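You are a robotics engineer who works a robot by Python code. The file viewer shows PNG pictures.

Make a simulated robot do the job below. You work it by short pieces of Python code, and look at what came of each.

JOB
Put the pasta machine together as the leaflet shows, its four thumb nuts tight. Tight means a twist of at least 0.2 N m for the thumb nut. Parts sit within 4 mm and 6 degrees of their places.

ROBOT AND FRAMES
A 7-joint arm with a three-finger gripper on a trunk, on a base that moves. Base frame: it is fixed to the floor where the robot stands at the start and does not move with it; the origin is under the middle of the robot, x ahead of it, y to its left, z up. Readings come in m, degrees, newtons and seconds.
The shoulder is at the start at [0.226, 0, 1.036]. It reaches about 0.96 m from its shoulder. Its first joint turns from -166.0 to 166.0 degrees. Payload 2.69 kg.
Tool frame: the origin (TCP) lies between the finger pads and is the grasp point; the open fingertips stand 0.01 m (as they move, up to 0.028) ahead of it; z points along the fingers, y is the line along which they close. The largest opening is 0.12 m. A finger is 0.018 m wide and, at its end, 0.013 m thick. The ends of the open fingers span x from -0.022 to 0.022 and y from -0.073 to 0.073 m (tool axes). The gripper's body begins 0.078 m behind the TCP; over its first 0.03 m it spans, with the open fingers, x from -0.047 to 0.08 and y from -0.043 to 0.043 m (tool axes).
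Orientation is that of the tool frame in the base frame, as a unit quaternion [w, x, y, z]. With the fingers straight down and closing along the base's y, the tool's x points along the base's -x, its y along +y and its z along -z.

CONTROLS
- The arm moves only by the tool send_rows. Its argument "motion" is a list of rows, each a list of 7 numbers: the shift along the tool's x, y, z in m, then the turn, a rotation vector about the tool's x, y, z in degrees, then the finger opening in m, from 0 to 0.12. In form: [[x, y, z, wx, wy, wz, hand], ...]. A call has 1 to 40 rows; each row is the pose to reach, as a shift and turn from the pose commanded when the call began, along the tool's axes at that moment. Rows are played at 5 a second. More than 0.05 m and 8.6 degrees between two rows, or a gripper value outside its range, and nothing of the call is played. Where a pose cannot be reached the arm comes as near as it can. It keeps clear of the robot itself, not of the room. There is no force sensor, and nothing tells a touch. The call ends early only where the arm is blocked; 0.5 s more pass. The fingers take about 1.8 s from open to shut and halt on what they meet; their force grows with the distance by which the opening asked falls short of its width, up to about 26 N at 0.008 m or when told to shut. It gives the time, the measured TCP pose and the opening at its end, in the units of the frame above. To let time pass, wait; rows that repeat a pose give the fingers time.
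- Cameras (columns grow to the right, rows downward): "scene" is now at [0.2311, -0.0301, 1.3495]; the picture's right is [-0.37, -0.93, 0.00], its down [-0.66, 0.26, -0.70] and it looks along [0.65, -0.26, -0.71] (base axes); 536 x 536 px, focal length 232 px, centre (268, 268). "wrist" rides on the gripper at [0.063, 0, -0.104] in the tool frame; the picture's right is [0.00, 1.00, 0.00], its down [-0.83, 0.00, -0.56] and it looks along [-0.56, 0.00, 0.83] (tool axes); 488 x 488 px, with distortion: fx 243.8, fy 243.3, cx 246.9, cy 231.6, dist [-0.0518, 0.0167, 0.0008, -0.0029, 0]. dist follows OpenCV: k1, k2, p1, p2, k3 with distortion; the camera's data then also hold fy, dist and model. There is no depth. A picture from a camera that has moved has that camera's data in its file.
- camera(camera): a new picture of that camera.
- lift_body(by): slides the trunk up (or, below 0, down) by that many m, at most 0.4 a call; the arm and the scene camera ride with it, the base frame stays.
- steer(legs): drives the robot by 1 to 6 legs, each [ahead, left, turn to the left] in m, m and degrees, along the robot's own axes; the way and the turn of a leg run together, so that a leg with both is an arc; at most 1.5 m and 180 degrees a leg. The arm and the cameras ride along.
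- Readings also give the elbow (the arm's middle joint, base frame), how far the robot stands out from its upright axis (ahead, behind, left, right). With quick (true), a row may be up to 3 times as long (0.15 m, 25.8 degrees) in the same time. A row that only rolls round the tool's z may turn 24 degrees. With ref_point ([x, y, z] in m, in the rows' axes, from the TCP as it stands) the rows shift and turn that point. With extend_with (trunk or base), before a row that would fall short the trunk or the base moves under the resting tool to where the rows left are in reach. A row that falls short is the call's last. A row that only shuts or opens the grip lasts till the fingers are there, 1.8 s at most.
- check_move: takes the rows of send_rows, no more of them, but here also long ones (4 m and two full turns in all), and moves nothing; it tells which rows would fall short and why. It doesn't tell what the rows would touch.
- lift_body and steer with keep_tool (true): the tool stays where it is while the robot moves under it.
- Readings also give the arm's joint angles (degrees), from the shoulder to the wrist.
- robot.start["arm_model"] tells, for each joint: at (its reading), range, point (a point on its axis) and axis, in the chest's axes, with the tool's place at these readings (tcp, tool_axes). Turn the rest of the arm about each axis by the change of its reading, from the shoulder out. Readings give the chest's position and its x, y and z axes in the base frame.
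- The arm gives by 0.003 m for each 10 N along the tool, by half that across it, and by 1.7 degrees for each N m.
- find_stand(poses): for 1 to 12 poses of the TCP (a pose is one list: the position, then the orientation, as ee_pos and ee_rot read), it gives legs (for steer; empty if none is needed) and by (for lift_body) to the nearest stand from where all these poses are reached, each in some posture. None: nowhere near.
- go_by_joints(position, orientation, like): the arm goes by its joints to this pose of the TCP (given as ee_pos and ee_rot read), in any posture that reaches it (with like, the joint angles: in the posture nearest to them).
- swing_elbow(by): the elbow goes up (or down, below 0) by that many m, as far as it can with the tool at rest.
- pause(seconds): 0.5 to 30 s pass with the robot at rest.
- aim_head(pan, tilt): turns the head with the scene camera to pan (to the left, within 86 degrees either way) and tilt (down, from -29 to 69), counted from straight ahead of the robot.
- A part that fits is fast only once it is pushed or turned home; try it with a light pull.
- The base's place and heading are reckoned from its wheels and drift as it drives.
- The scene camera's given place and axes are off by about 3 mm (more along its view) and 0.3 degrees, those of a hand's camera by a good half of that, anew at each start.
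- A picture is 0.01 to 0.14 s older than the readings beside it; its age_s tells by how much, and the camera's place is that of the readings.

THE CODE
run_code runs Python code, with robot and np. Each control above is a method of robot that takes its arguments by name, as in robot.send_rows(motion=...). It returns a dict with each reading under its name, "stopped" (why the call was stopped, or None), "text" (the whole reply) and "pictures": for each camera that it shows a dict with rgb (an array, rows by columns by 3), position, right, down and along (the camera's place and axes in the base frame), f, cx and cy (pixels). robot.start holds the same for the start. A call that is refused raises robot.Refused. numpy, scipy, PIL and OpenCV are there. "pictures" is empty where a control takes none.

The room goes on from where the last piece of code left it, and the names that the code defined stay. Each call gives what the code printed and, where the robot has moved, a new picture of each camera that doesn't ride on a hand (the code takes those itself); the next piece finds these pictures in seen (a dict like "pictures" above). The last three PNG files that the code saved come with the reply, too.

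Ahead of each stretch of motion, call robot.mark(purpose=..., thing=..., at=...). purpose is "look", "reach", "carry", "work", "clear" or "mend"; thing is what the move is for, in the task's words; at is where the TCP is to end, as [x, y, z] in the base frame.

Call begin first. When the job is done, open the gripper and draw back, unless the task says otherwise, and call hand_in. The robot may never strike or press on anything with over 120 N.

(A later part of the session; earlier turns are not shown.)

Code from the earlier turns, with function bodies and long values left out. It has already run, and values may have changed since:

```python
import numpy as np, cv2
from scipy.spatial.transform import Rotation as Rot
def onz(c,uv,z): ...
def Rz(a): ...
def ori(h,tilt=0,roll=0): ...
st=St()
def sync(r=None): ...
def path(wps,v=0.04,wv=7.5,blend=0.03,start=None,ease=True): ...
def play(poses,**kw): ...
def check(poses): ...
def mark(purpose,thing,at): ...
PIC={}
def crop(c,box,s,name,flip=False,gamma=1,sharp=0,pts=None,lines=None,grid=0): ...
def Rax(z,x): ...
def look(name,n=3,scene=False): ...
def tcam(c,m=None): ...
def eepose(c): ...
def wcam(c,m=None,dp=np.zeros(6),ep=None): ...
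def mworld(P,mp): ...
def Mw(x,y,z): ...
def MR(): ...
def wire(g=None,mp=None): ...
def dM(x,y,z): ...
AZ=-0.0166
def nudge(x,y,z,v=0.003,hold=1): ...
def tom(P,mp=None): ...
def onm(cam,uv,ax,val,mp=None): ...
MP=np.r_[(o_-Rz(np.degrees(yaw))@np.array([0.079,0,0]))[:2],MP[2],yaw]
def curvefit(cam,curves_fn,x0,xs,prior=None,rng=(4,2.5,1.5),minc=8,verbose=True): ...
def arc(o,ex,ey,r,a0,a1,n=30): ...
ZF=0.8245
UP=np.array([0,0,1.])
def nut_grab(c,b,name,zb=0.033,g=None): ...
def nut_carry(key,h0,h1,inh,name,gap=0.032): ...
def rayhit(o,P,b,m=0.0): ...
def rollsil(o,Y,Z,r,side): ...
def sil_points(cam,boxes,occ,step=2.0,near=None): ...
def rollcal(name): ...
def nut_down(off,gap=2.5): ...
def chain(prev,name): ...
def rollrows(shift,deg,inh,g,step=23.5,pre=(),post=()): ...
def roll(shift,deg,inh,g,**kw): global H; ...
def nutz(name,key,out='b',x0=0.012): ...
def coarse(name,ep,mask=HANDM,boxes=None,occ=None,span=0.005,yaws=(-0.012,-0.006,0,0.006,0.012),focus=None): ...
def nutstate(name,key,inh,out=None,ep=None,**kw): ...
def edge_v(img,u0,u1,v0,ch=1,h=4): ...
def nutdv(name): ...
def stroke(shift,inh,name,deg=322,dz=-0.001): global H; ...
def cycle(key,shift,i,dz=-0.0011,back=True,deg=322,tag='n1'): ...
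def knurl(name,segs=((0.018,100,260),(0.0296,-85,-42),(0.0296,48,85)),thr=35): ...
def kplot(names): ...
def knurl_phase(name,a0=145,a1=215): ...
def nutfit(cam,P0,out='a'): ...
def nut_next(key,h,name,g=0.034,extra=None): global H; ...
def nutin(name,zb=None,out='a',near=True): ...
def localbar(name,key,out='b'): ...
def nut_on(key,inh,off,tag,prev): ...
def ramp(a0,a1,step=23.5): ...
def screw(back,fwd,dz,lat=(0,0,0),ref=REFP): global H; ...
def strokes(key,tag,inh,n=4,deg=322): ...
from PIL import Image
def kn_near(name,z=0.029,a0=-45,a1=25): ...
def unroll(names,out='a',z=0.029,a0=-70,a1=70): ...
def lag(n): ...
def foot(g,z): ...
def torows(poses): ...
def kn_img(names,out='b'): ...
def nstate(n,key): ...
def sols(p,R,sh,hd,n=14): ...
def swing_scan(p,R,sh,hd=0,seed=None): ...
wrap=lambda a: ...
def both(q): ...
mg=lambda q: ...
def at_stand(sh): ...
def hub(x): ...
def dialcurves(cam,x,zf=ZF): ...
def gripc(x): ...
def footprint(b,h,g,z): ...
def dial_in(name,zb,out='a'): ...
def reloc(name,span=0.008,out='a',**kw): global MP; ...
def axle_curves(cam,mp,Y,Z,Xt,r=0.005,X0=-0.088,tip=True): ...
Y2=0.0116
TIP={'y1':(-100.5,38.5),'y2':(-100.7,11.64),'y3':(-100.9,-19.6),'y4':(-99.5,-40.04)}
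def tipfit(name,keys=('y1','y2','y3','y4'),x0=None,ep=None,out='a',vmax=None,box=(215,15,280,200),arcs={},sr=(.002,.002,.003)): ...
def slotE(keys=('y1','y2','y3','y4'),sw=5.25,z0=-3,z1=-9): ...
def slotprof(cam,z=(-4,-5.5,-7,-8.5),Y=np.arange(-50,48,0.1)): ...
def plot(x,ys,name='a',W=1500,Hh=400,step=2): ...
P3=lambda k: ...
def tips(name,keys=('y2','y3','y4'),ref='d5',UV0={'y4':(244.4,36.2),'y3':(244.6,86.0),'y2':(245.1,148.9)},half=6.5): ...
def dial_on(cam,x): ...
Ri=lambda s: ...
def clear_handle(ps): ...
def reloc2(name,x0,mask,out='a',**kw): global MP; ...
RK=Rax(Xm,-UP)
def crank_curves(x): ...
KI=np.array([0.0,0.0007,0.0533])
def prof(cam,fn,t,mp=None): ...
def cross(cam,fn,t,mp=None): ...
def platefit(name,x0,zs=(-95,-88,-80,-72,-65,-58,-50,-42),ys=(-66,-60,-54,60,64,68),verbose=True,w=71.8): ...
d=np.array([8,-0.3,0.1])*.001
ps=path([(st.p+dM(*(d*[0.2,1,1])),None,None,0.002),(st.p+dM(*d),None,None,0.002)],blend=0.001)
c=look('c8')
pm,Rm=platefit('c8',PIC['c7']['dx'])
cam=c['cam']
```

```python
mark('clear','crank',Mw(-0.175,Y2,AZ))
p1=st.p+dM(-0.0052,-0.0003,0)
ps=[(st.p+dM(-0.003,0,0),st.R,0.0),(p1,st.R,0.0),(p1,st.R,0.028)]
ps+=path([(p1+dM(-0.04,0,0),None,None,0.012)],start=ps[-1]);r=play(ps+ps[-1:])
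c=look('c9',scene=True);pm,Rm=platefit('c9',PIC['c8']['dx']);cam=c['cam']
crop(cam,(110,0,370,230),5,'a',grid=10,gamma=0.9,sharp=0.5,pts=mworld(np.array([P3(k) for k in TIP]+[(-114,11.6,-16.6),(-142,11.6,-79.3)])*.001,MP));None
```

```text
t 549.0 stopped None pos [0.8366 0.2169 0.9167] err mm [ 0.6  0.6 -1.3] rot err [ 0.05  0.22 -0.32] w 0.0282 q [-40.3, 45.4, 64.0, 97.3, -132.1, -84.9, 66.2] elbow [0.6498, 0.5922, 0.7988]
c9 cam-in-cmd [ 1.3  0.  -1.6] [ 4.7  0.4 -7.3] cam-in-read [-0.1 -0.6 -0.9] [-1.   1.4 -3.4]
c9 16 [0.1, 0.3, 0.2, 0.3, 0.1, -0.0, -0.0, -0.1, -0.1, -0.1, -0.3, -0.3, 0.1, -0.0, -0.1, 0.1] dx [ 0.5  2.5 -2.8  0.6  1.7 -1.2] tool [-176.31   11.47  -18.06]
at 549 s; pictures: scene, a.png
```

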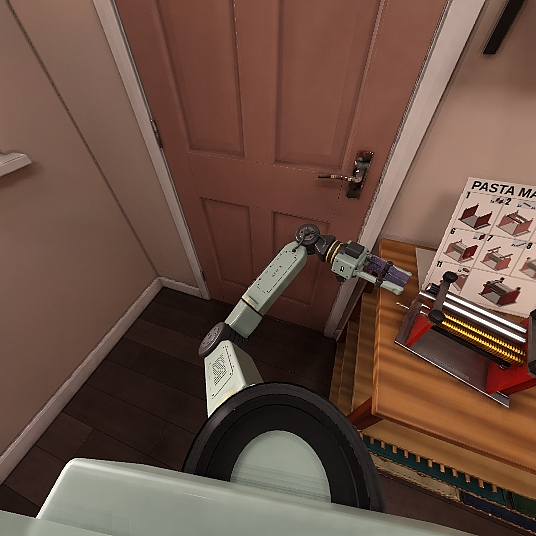

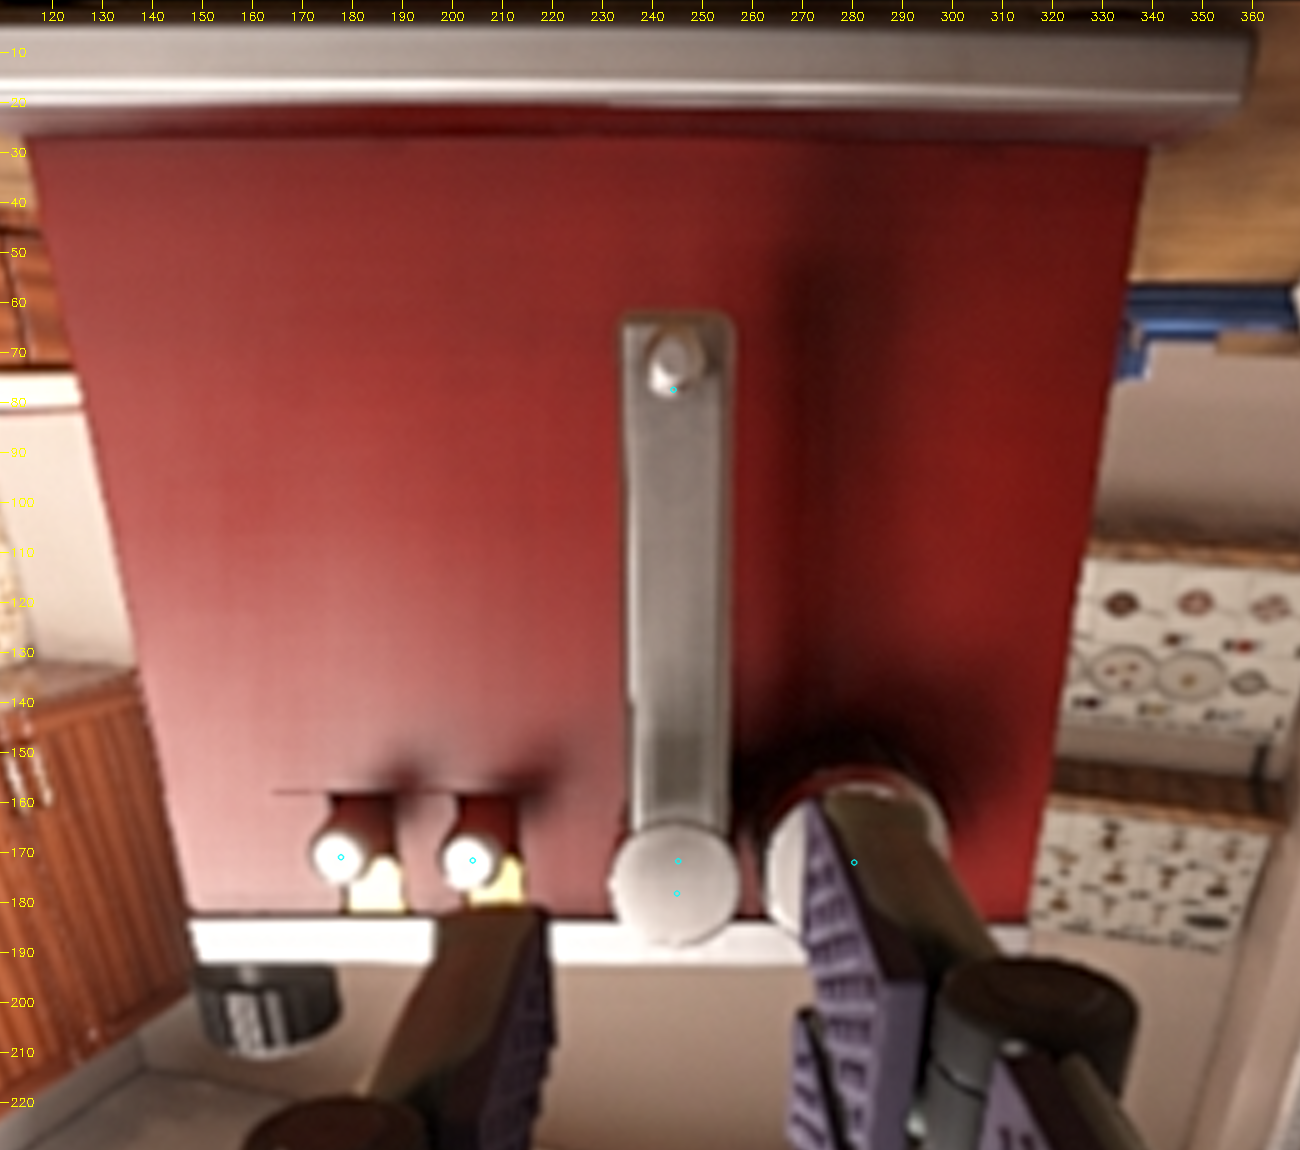

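```python
def crank_on(x):
    # x: hub outer centre X,Y,Z (mm), sag (rad, outer end down), swing (rad)
    o=np.array(x[:3]);ax=np.array([-np.cos(x[3]),0,-np.sin(x[3])]);dn=np.array([np.sin(x[3]),0,-np.cos(x[3])]);g=np.array([0,1.,0])
    dn,g=dn*np.cos(x[4])+g*np.sin(x[4]),g*np.cos(x[4])-dn*np.sin(x[4]);return o,ax,dn,g
def cc(x):
    o,ax,dn,g=crank_on(x);pb=o+dn*62.7
    L=[arc(o,-dn,g,9.0,-110,110,30),np.linspace(o+dn*69.3-g*4,o+dn*69.3+g*4,10),np.linspace(o+dn*25+g*6.5,o+dn*64+g*6.5,15),np.linspace(o+dn*25-g*6.5,o+dn*64-g*6.5,15)]
    return [mworld(l*.001,MP) for l in L]
x,L=curvefit(cam,cc,[-114,11.6,-18,0.04,0],[1,1,1,.01,.01],prior=[0.7,2,2,.03,.05],rng=(3,2,1.2));print(x,np.degrees(x[3:]))
o,ax,dn,g=crank_on(x);print('pin base',o+dn*62.7,'tip',o+dn*62.7+ax*28);print('tip seen',onm(cam,(244.6,70.9),0,-0.1395)*1000)
L+=[mworld(arc(o+dn*62.7+ax*k,dn,g,3,0,360)*.001,MP) for k in (0,27)]
a=crop(cam,(220,50,270,100),14,None,grid=10,gamma=0.9,sharp=0.7,lines=L);b_=crop(cam,(220,150,270,200),14,None,grid=10,gamma=0.9,sharp=0.7,lines=L);Image.fromarray(np.hstack([a,b_])).save('a.png')
crop(PIC['c9_s'],(385,270,455,330),14,'b',grid=10,gamma=0.7,sharp=0.3);None
```

```text
pts 67 of 70 med 0.26 [-0.16, -0.0, -0.15, -0.05]
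[-114.8158   11.3834  -17.4552    0.0377    0.0117] [2.1574 0.6695]
pin base [-112.4556   12.116   -80.1065] tip [-140.4358   12.116   -81.1605]
tip seen [-139.5      11.7705  -82.0351]
at 549 s; pictures: a.png, b.png
```

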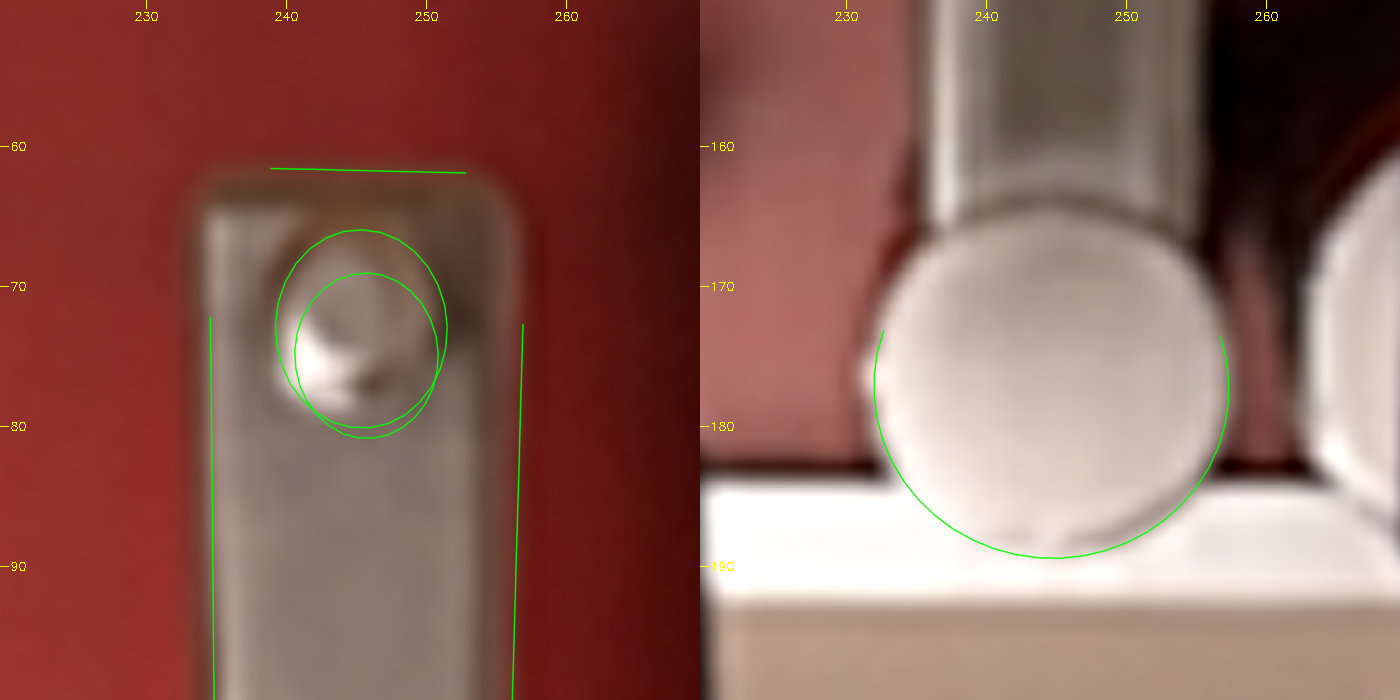

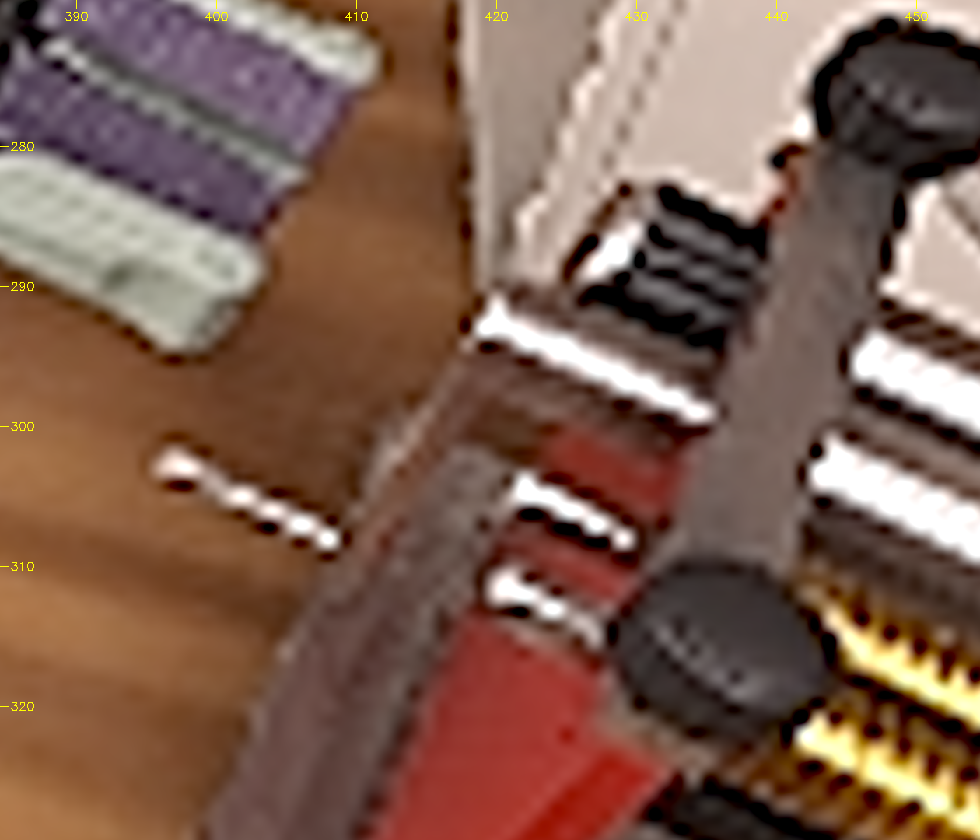

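```python
GP=np.array([0.521,-0.469]);mark('reach','wooden grip',np.r_[GP,0.877])
h=-35;R1=ori(h);R0_=st.R.copy();rv=Rot.from_matrix(R0_.T@R1).as_rotvec();print(np.degrees(np.linalg.norm(rv)))
Ri=lambda s:R0_@Rot.from_rotvec(rv*s).as_matrix()
pe=np.array([0.560,-0.205,0.965])
ps=path([(Mw(-0.175,-0.04,0.055),Ri(0.35),0.033,0.035),(np.array([0.70,0.11,1.05]),Ri(0.72),0.033,0.04),(np.array([0.60,-0.09,1.015]),Ri(0.93),0.033,0.045),(pe,R1,0.033,0.04)],blend=0.04,wv=7.8);print(len(ps),clear_handle(ps))
print(np.round([tom(p+R[:,2]*0.03)*1000 for p,R,g in ps]).tolist())
r=check(ps)
if 'every row is in reach' in r['text'] and clear_handle(ps)>0.15:
    r=play(ps);H=h;o0=np.array(r['robot x, y, heading'])
    if r['elbow'][2]>1.07 and not r['stopped']:
        leg=Rz(-o0[2])@np.array([-0.039,-0.268,0])
        r=robot.steer(legs=[[float(leg[0]),float(leg[1]),0]]);print(r['text']);st.last=r;sync(r);H=H+r['robot x, y, heading'][2]-o0[2];st.R=ori(H)
        c=look('w1');cam=wcam(c)
        crop(cam,(170,90,330,250),6,'a',grid=10,gamma=0.9,sharp=0.5,lines=[arc(np.r_[GP,ZF+0.044],np.array([1,0,0]),np.array([0,1,0]),0.0064,0,360)])
```

```text
115.87566296462077
20 0.20741220667666416
[[-143.0, 8.0, -9.0], [-144.0, -0.0, 2.0], [-145.0, -8.0, 12.0], [-146.0, -16.0, 22.0], [-144.0, -23.0, 31.0], [-137.0, -30.0, 41.0], [-115.0, -36.0, 52.0], [-88.0, -39.0, 61.0], [-62.0, -43.0, 70.0], [-35.0, -47.0, 80.0], [-9.0, -50.0, 86.0], [31.0, -52.0, 85.0], [74.0, -52.0, 77.0], [116.0, -52.0, 70.0], [159.0, -52.0, 62.0], [201.0, -52.0, 53.0], [239.0, -49.0, 41.0], [275.0, -44.0, 26.0], [311.0, -39.0, 11.0], [329.0, -37.0, 3.0]]
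every row is in reach
t 553.6 stopped None pos [ 0.5579 -0.2037  0.9635] err mm [-2.1  1.3 -1.5] rot err [ 0.11 -0.03 -0.28] w 0.0322 q [52.7, 105.4, 89.2, 55.7, -102.3, -99.3, -71.8] elbow [0.6288, 0.1453, 1.1336]
time: 556.3
ee_pos: [0.5229, -0.4618, 0.9647]
ee_rot: [0.002, 0.299, 0.954, 0.0]
gripper_width: 0.0322
joint angles: [52.8, 105.4, 89.2, 55.5, -102.3, -99.2, -71.6]
elbow: [0.5887, -0.1139, 1.135]
trunk travel left (down, up): [-0.616, -0.002]
robot x, y, heading: [0.1678, 0.1644, 3.2]
stands out: [0.474, 0.306, 0.306, 0.692]
chest position: [0.2926, 0.1703, 1.0392]
chest axes: [[0.9987, 0.0517, 0.0], [-0.0517, 0.9987, 0.0001], [0.0, -0.0001, 1.0]]
head pan, tilt: [8.0, 47.9]
w1 cam-in-cmd [-1.4  0.6  1.7] [-0.  -2.4 -1.9] cam-in-read [-1.8  0.6  1.5] [ 1.2  1.4 -3.7]
at 556 s; pictures: scene, a.png
```

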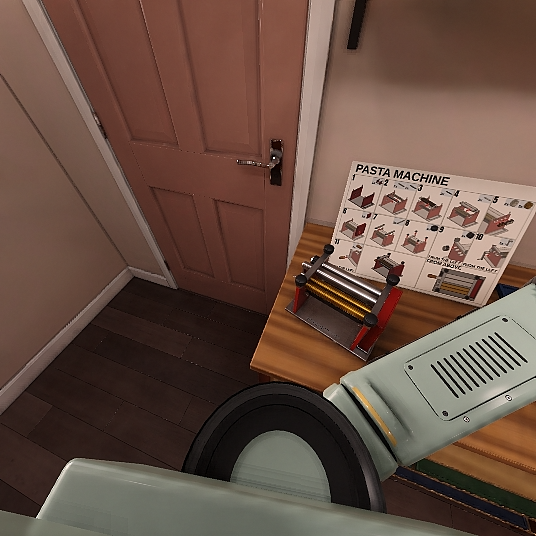

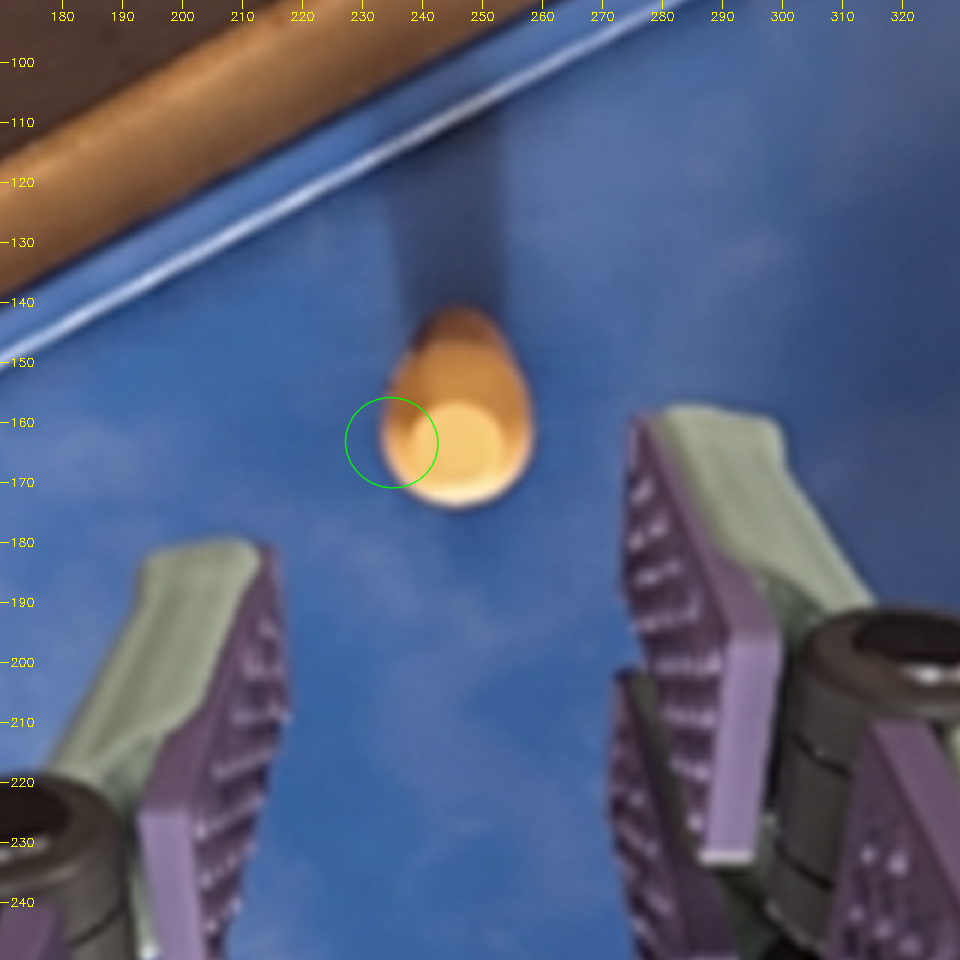

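```python
gt=onz(cam,(245.8,164.2),ZF+0.044);ep=eepose(c);print(gt)
tg=st.p+np.r_[(gt-ep[0])[:2],0];tg[2]=0.904;tg-=st.R@np.array([0,0.0008,0])
ps=path([(np.r_[tg[:2],0.925],None,0.033,0.025),(tg,None,0.033,0.012)],blend=0.015)
r=play(ps+ps[-1:]);c=look('w2');cam=wcam(c)
def gripcurves(cam,b,ax):
    e=cam['position']-b;e-=ax*(e@ax);e/=np.linalg.norm(e);g=np.cross(ax,e)
    return [arc(b,e,g,0.0081,-55,55,20),arc(b+ax*0.0395,-e,g,0.0105,-85,85,30),arc(b+ax*0.044,e,g,0.0064,-170,170,30)]
x,L=curvefit(cam,lambda x:gripcurves(cam,np.array([x[0],x[1],ZF]),UP),gt[:2],[.001]*2,rng=(4,2.5,1.5));GB=np.r_[x,ZF];ep=eepose(c);print(GB,(GB-ep[0])@ep[1]*1000)
crop(cam,(200,135,290,230),9,'a',grid=10,gamma=0.9,sharp=0.5,lines=L);None
```

```text
[ 0.5268 -0.4619  0.8685]
t 557.7 stopped None pos [ 0.5262 -0.4612  0.9052] err mm [1.1 1.6 1.2] rot err [-0.07 -0.22 -0.1 ] w 0.0322 q [50.8, 100.3, 90.0, 60.1, -98.9, -95.1, -73.5] elbow [0.6045, -0.1077, 1.1047]
w2 cam-in-cmd [ 0.   0.9 -0.2] [-0.2 -0.  -2.5] cam-in-read [-0.4 -1.   0.8] [ 1.   3.8 -4.3]
pts 68 of 80 med 0.29 [0.05, -0.27, 0.8]
[ 0.5264 -0.4613  0.8245] [ 0.0209 -0.1762 80.3437]
at 558 s; pictures: scene, a.png
```

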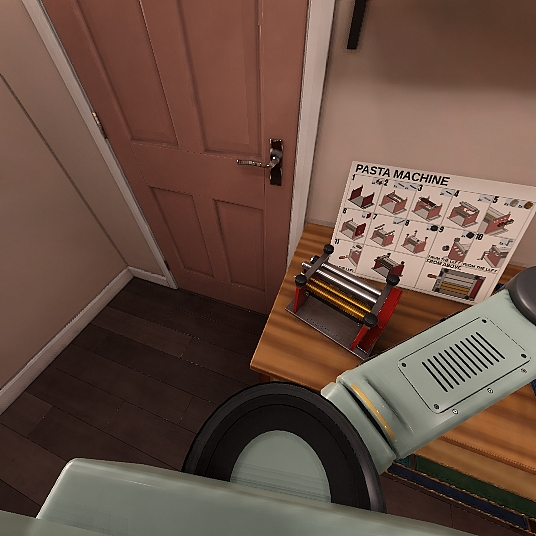

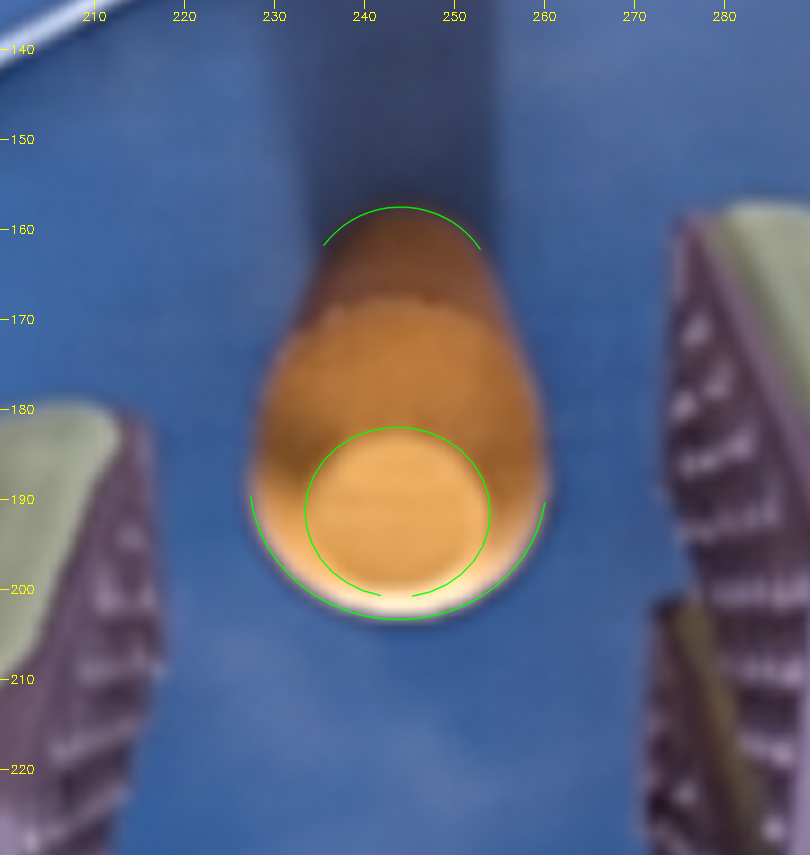

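```python
c=nut_grab(c,GB,'w3',zb=0.052,g=0.029);ep=eepose(c);zb=ep[0][2]-ZF;print(zb,np.degrees(ep[1].T@-UP))
def grip_in(name,x0,prior,out='a'):
    tc=tcam(PIC[name])
    def fn(x):
        ax=np.array([-x[3],-x[4],-1.]);ax/=np.linalg.norm(ax);b=np.array(x[:3]);e=tc['position']-b;e-=ax*(e@ax);e/=np.linalg.norm(e);g=np.cross(ax,e)
        return [arc(b,e,g,0.0081,-65,65,25),arc(b+ax*0.0395,-e,g,0.0106,-55,55,30),arc(b+ax*0.044,e,g,0.0061,-110,110,30)]
    x,L=curvefit(tc,fn,x0,[.001]*3+[.01]*2,prior=prior,rng=(3,2,1.2));print('narrow end',np.round(x[:3]*1000,2),'axis slope deg',np.round(np.degrees(x[3:]),2))
    if out: crop(tc,(200,150,290,240),9,out,grid=10,gamma=0.8,sharp=0.5,lines=L)
    return x
WI=grip_in('w3',[0,0.0008,zb,0,0],[.003,.002,.0003,.05,.05])
```

```text
move [ 0.2209 -0.9762 28.3437]
t 559.6 stopped None pos [ 0.5243 -0.4627  0.879 ] err mm [-0.1  0.8  3.3] rot err [-0.07 -0.22 -0.1 ] w 0.0201 q [50.6, 98.6, 91.8, 61.2, -98.3, -92.6, -74.1] elbow [0.6053, -0.1116, 1.0954]
w3 cam-in-cmd [-0.2  0.8 -0.2] [ 1.2  0.4 -2.2] cam-in-read [-1.1  0.2  2.9] [ 2.4  4.2 -4.1]
0.05308725982422202 [ 0.1134  0.0055 57.2957]
pts 84 of 85 med 0.33 [0.05, -0.4, 0.34]
narrow end [-0.6   1.07 53.75] axis slope deg [0.07 0.32]
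at 560 s; pictures: scene, a.png
```

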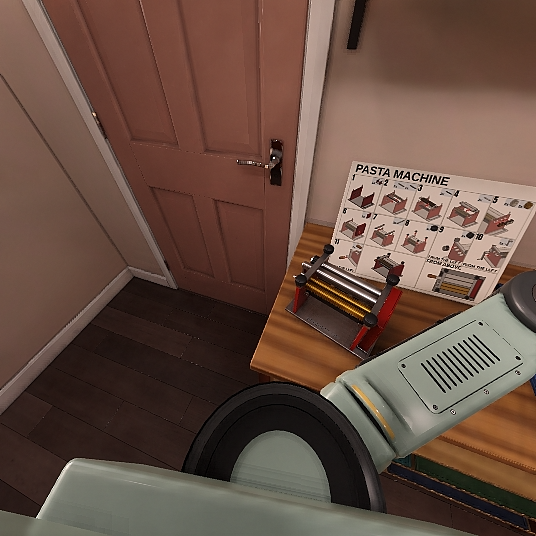

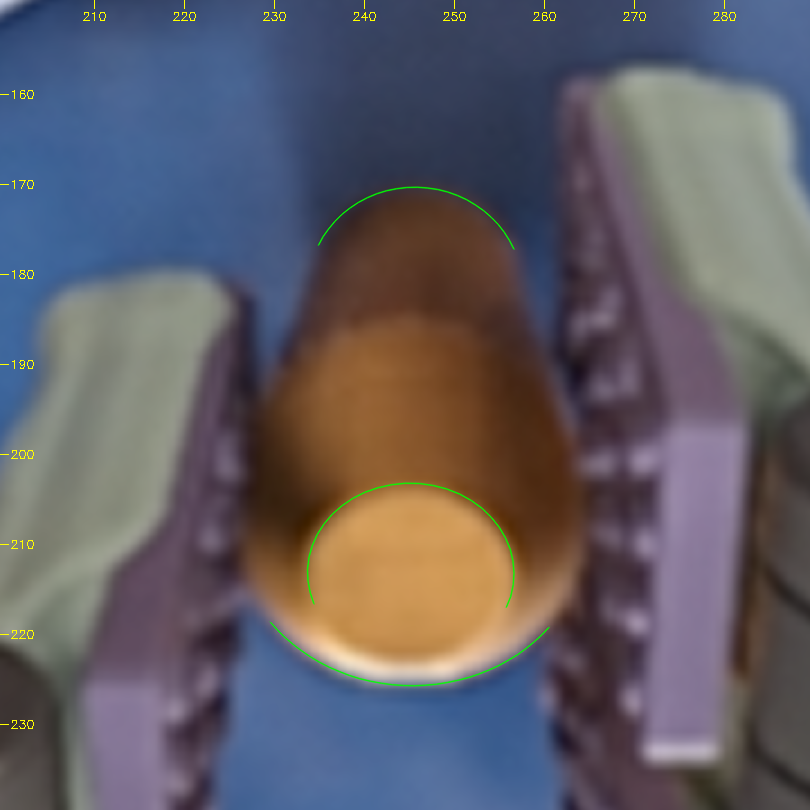

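```python
PINB=np.array([-0.1125,0.012,-0.0805])
mark('carry','wooden grip',Mw(PINB[0]-0.0535,PINB[1],PINB[2]-0.003))
p0=st.p.copy();pc=np.array([0.73,-0.03,1.045]);h=20
ps=path([(p0+[0,0,0.04],None,None,0.018),(p0*0.7+pc*0.3+[0,0,0.09],ori(H+(h-H)*0.3),None,0.04),(pc,ori(h),None,0.045)],blend=0.03);print(len(ps))
print(np.round([tom(p+R[:,2]*0.054)*1000 for p,R,g in ps[-8:]]).tolist())
r=check(ps)
if 'every row is in reach' in r['text']:
    r=play(ps);H=h;o0=np.array(r['robot x, y, heading']);leg=Rz(-o0[2])@np.array([0.045,0.285,0])
    r=robot.steer(legs=[[float(leg[0]),float(leg[1]),0]]);print(r['text']);st.last=r;sync(r);H=H+r['robot x, y, heading'][2]-o0[2];st.R=ori(H)
    c=look('w4',scene=True);grip_in('w4',WI,[.003,.002,.0003,.05,.05],'b')
    crop(wcam(c),(0,0,488,350),3,'a',grid=20,gamma=0.8,lines=wire())
```

```text
15
[[385.0, 44.0, 34.0], [341.0, 42.0, 38.0], [296.0, 40.0, 42.0], [251.0, 39.0, 46.0], [206.0, 37.0, 50.0], [162.0, 35.0, 53.0], [117.0, 33.0, 57.0], [95.0, 32.0, 59.0]]
every row is in reach
t 563.1 stopped None pos [ 0.7319 -0.0299  1.0486] err mm [1.9 0.1 3.6] rot err [-0.02  0.11 -0.3 ] w 0.0201 q [-26.5, 109.0, 64.0, 111.1, -118.2, -105.5, -109.8] elbow [0.7007, 0.3136, 1.1726]
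time: 565.9
ee_pos: [0.7816, 0.2489, 1.0477]
ee_rot: [0.0, -0.174, 0.985, -0.001]
gripper_width: 0.0201
joint angles: [-26.6, 109.0, 64.0, 111.2, -118.2, -105.5, -109.8]
elbow: [0.748, 0.59, 1.1691]
trunk travel left (down, up): [-0.616, -0.003]
robot x, y, heading: [0.2194, 0.4355, 3.3]
stands out: [0.626, 0.306, 0.306, 0.306]
chest position: [0.3411, 0.4474, 1.0395]
chest axes: [[0.9985, 0.0556, 0.0003], [-0.0556, 0.9985, 0.0003], [-0.0003, -0.0003, 1.0]]
head pan, tilt: [8.0, 47.9]
w4 cam-in-cmd [ 1.1 -0.9 -0.1] [ 0.1  2.5 -1.4] cam-in-read [ 1.2 -1.2 -0.1] [-1.9  2.2 -2.5]
pts 72 of 85 med 0.18 [-0.01, -0.46, 0.03]
narrow end [-0.39  1.02 53.92] axis slope deg [ 0.78 -0.02]
at 566 s; pictures: scene, b.png, a.png
```

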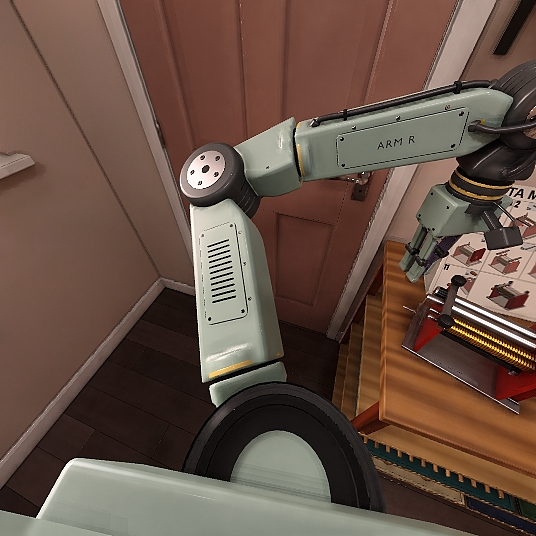

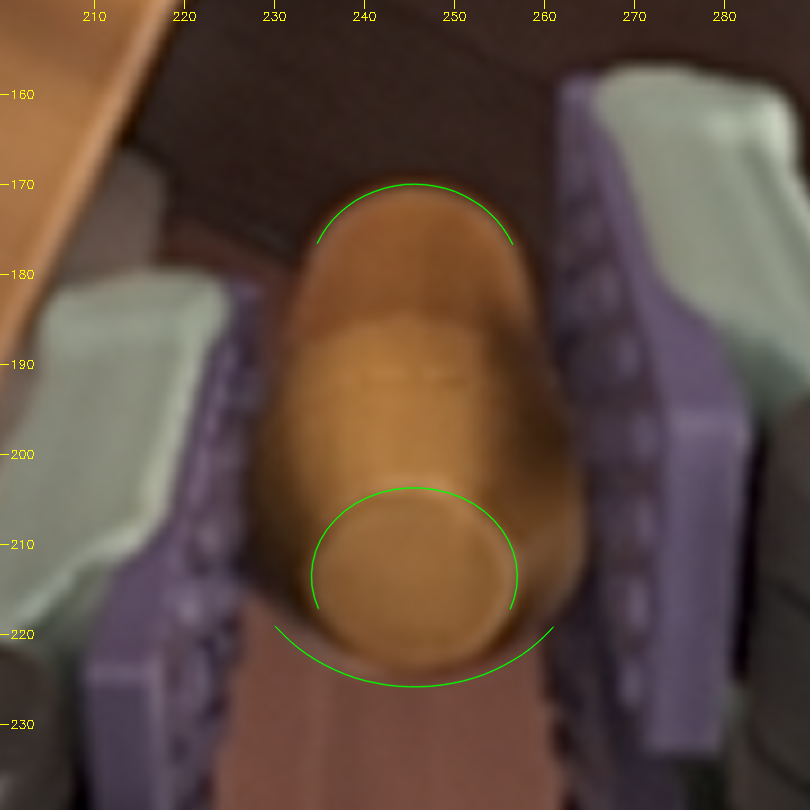

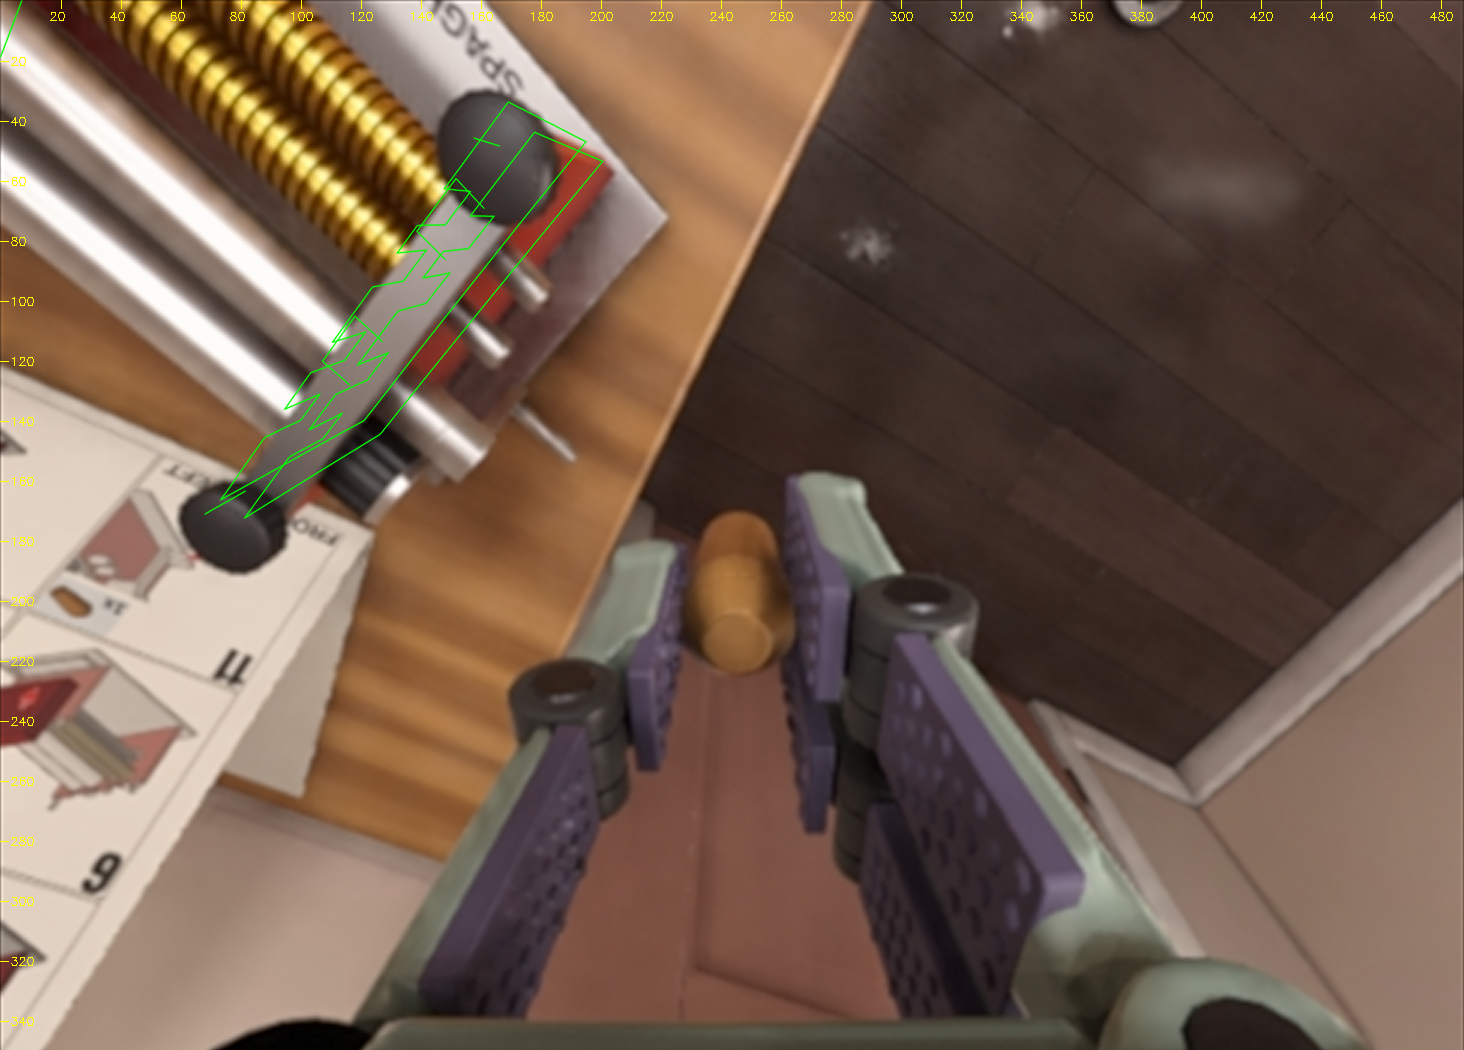

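```python
MPC=MP.copy();reloc('w4',span=0.009);cam=c['cam']
print('pin tip',onm(cam,(190.6,152.6),2,-0.082)*1000,'pin base',onm(cam,(172,134.5),2,-0.0805)*1000,'hub end',onm(cam,(157,152),2,-0.0175)*1000)
print('table edge',[np.round(onm(cam,u,2,-0.112)*1000) for u in [(240,104),(213,163),(187,215)]])
crop(cam,(100,100,220,190),10,'b',grid=10,gamma=0.8,sharp=0.5,lines=[mworld(np.linspace([-112.5,12,-80.4],[-140.4,11.8,-82],5)*.001,MP),mworld(arc(np.array([-114.8,11.4,-17.5]),np.array([0,1,0]),UP,9,0,360)*.001,MP),mworld(arc(np.array([-103.8,38.3,-16.8]),np.array([0,1,0]),UP,13.4,0,360)*.001,MP)]);None
```

```text
coarse [ -1.  -6.  -2.   0.   0. -12.]
w4 n 301 med 0.31 pts  dx [ -0.7  -6.2  -2.3  -1.3   1.6 -10.5] sd [0.4 0.3 0.4 1.5 1.6 2. ]
MP [0.7481 0.0747 0.932 ] -117.09289754595363 shift [ 2.533   5.8657  0.     10.4991] dz 2.3484575621497417 tool in frame [-169.9133  -50.0323  113.4595]
pin tip [-132.4924   13.87    -82.    ] pin base [-103.7857   12.5819  -80.5   ] hub end [-106.9695   13.6912  -17.5   ]
table edge [array([-137.,  -65., -112.]), array([-164.,   13., -112.]), array([-192.,  104., -112.])]
at 566 s; pictures: a.png, b.png
```

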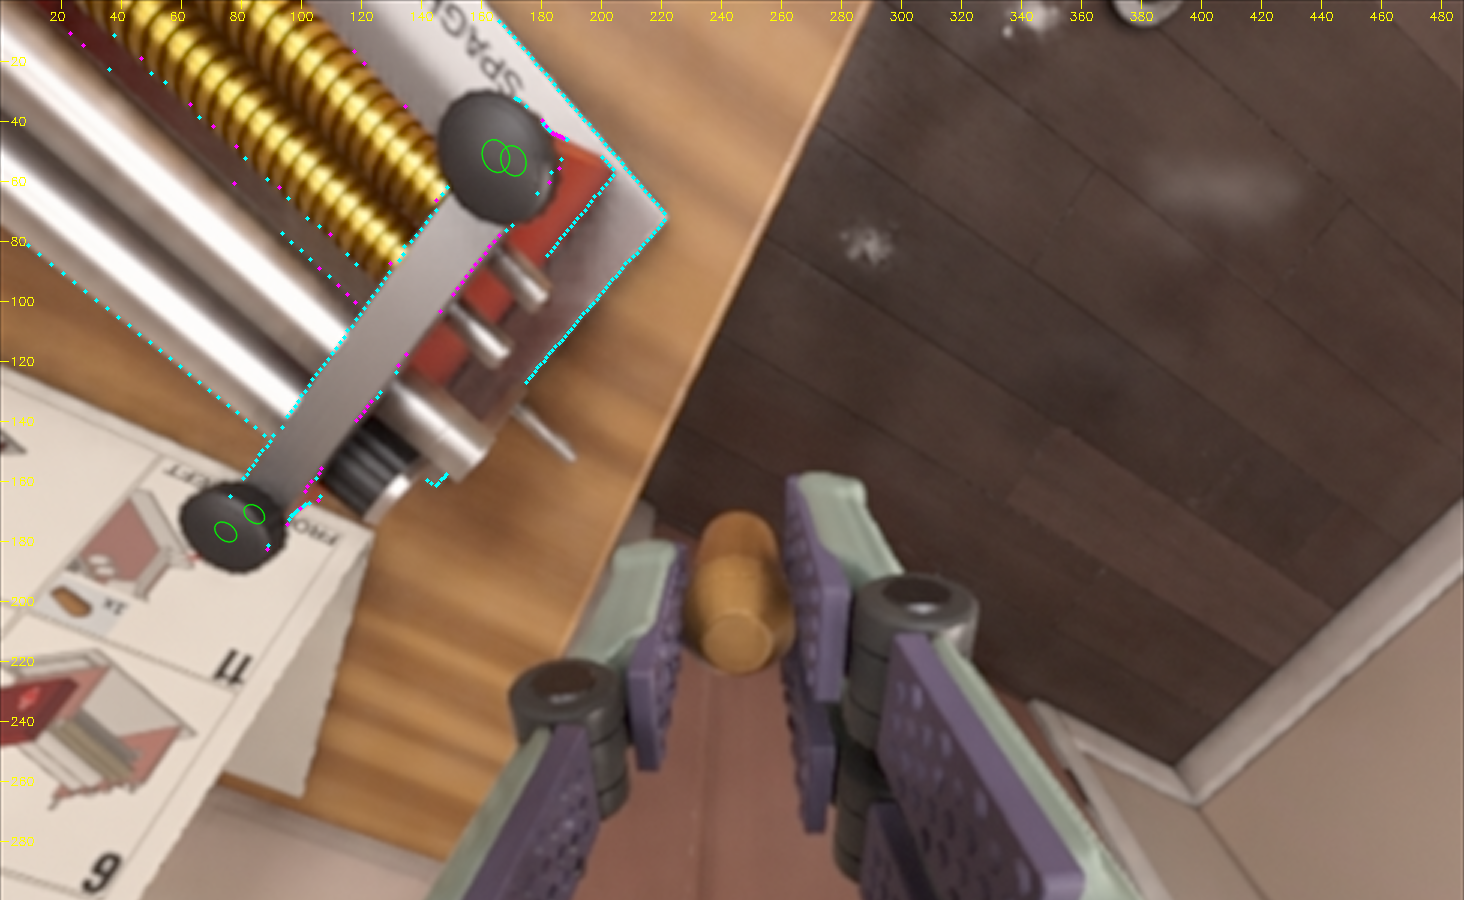

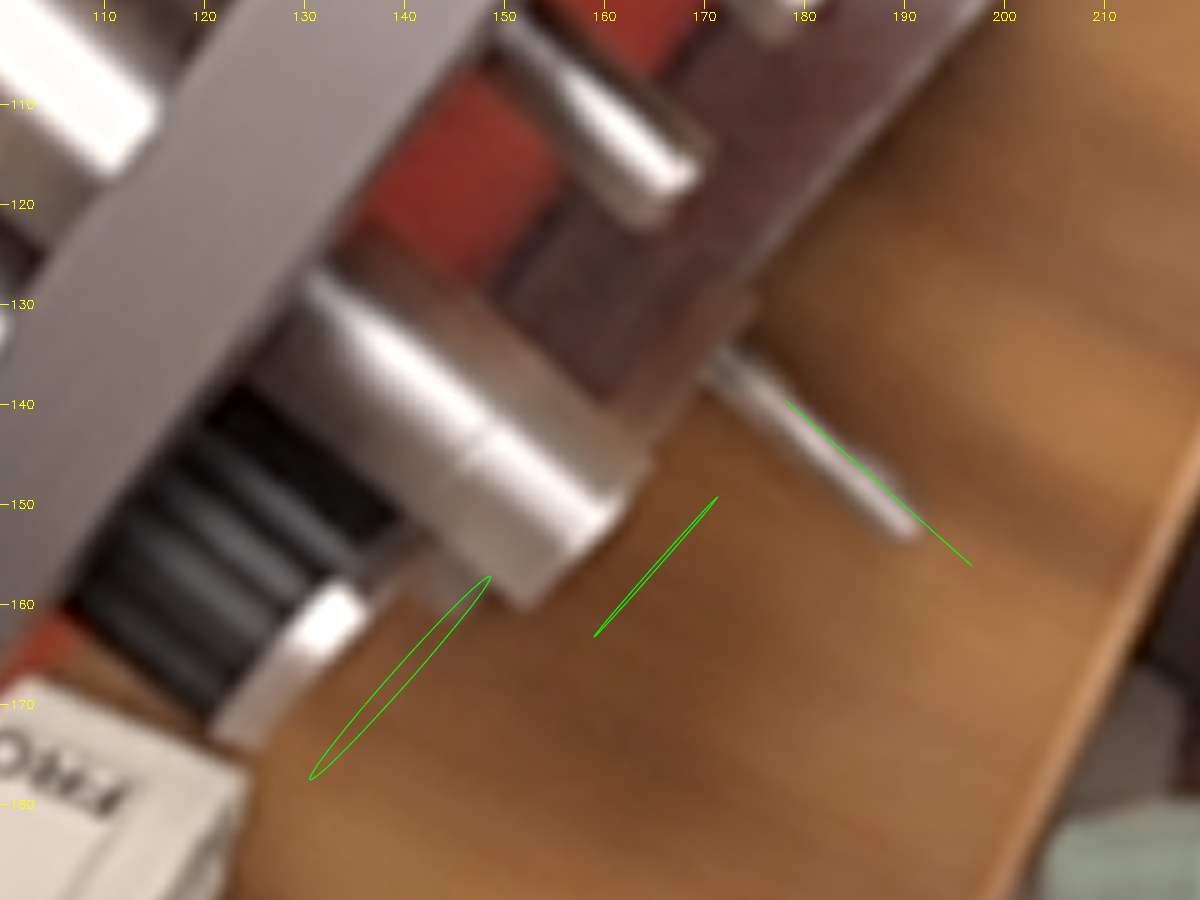

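```python
print('pin tip',onm(cam,(190.8,152.8),2,-0.082,MPC)*1000,'pin base',onm(cam,(172,135.5),2,-0.0805,MPC)*1000,'hub end',onm(cam,(158.8,153.2),2,-0.0175,MPC)*1000,'dial face',onm(cam,(131.5,166.5),2,-0.0168,MPC)*1000)
print('table edge',[np.round(onm(cam,u,2,-0.112,MPC)*1000) for u in [(240,104),(213,163),(187,215)]])
crop(cam,(100,100,220,190),10,'b',grid=10,gamma=0.8,sharp=0.5,lines=[mworld(np.linspace([-112.5,12,-80.4],[-140.4,11.8,-82],5)*.001,MPC),mworld(arc(np.array([-114.8,11.4,-17.5]),np.array([0,1,0]),UP,9,0,360)*.001,MPC),mworld(arc(np.array([-103.8,38.3,-16.8]),np.array([0,1,0]),UP,13.4,0,360)*.001,MPC)]);None
```

```text
pin tip [-139.3268   12.0048  -82.    ] pin base [-110.9844   11.9095  -80.5   ] hub end [-115.3588   11.7701  -17.5   ] dial face [-104.5829   41.8766  -16.8   ]
table edge [array([-143.,  -67., -112.]), array([-171.,   11., -112.]), array([-199.,  101., -112.])]
at 566 s; pictures: b.png
```

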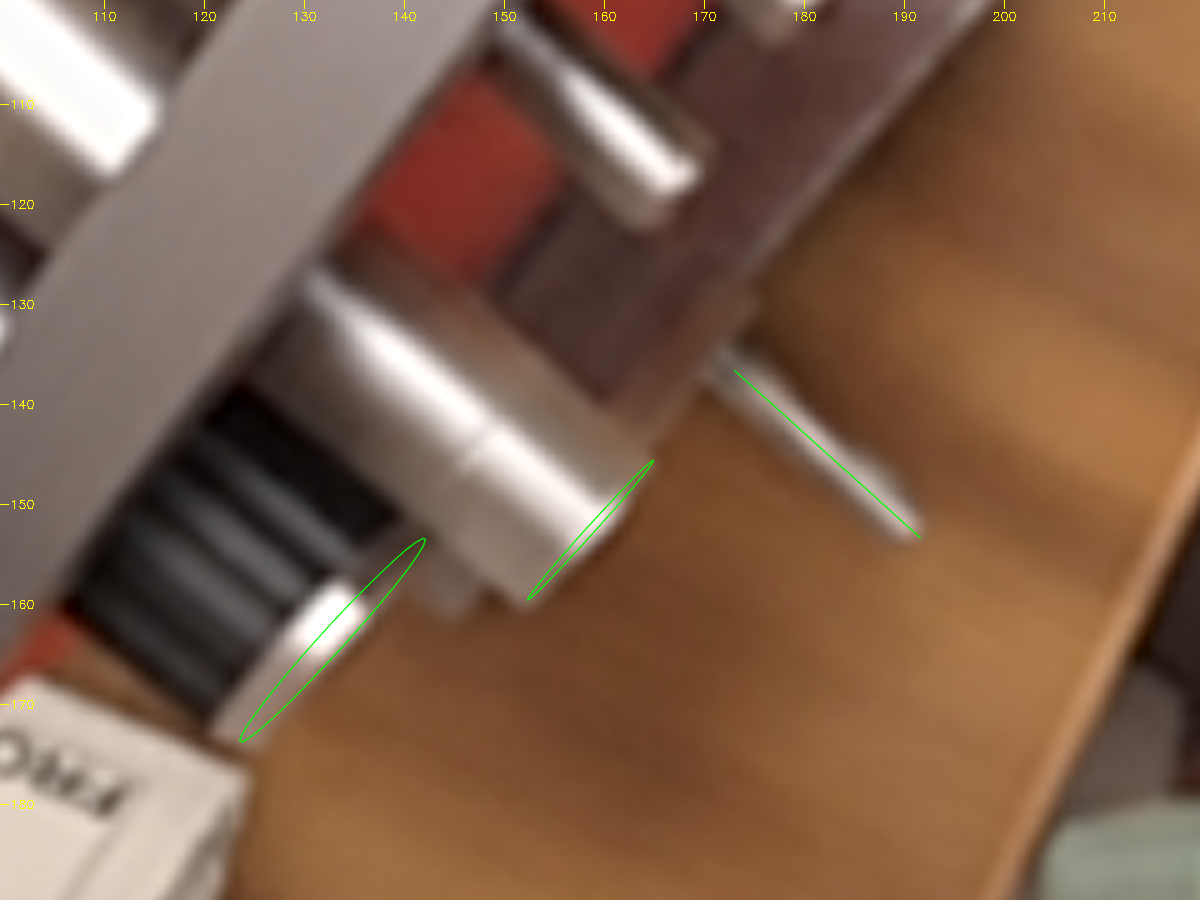

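```python
Xm=MR()[:,0];Ym=MR()[:,1];tl=np.radians(2.2);AXP=np.array([np.cos(tl),0,np.sin(tl)]);RW=Rax(MR()@AXP,UP)
WN=np.array([-0.0005,0.001,0.0537]);PT_=np.array([-0.140,0.0119,-0.082])
tg=Mw(*(PT_-AXP*0.024+[0,0,0.0025]))-RW@WN
mark('carry','wooden grip',Mw(*(PT_+AXP*0.0285))-RW@WN)
R0_=st.R.copy();rv=Rot.from_matrix(R0_.T@RW).as_rotvec();Ri=lambda s:R0_@Rot.from_rotvec(rv*s).as_matrix()
ps=path([(st.p*0.4+tg*0.6+dM(-0.008,0,0),Ri(0.68),None,0.03),(tg,RW,None,0.02)],wv=6.8,blend=0.04);print(len(ps),clear_handle(ps))
print(np.round([tom(p+R@WN)*1000 for p,R,g in ps]).tolist())
r=check(ps)
if 'every row is in reach' in r['text'] and clear_handle(ps)>0.15:
    r=play(ps+ps[-1:]*2);c=look('w5',scene=True)
    cam=wcam(c);crop(cam,(60,0,430,250),4,'a',grid=20,gamma=0.8,pts=mworld(np.array([P3(k) for k in TIP]+[PT_*1000])*.001,MP))
    grip_in('w5',WI,[.003,.002,.0003,.05,.05],'b')
```

```text
16 0.16713152777244988
[[-170.0, -49.0, 56.0], [-168.0, -47.0, 45.0], [-167.0, -45.0, 35.0], [-165.0, -43.0, 25.0], [-163.0, -41.0, 16.0], [-161.0, -38.0, 7.0], [-160.0, -35.0, -1.0], [-160.0, -31.0, -9.0], [-159.0, -27.0, -16.0], [-158.0, -23.0, -23.0], [-159.0, -18.0, -31.0], [-159.0, -12.0, -42.0], [-160.0, -6.0, -53.0], [-161.0, 1.0, -64.0], [-163.0, 8.0, -75.0], [-164.0, 12.0, -80.0]]
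every row is in reach
t 569.6 stopped None pos [0.8568 0.2628 0.8543] err mm [-1.9  0.2  4.3] rot err [ 0.06 -0.07  0.02] w 0.0196 q [-46.6, 49.2, 77.8, 90.2, -139.9, -84.5, -99.2] elbow [0.6474, 0.6421, 0.808]
w5 cam-in-cmd [ 3.3 -0.  -0.2] [-1.7 -0.9 -5.6] cam-in-read [-1.2 -1.9 -1.2] [-2.   0.6 -6.2]
pts 59 of 85 med 0.16 [-0.06, -0.03, -0.01]
narrow end [-0.59  1.12 53.74] axis slope deg [-1.24  0.4 ]
at 570 s; pictures: scene, a.png, b.png
```

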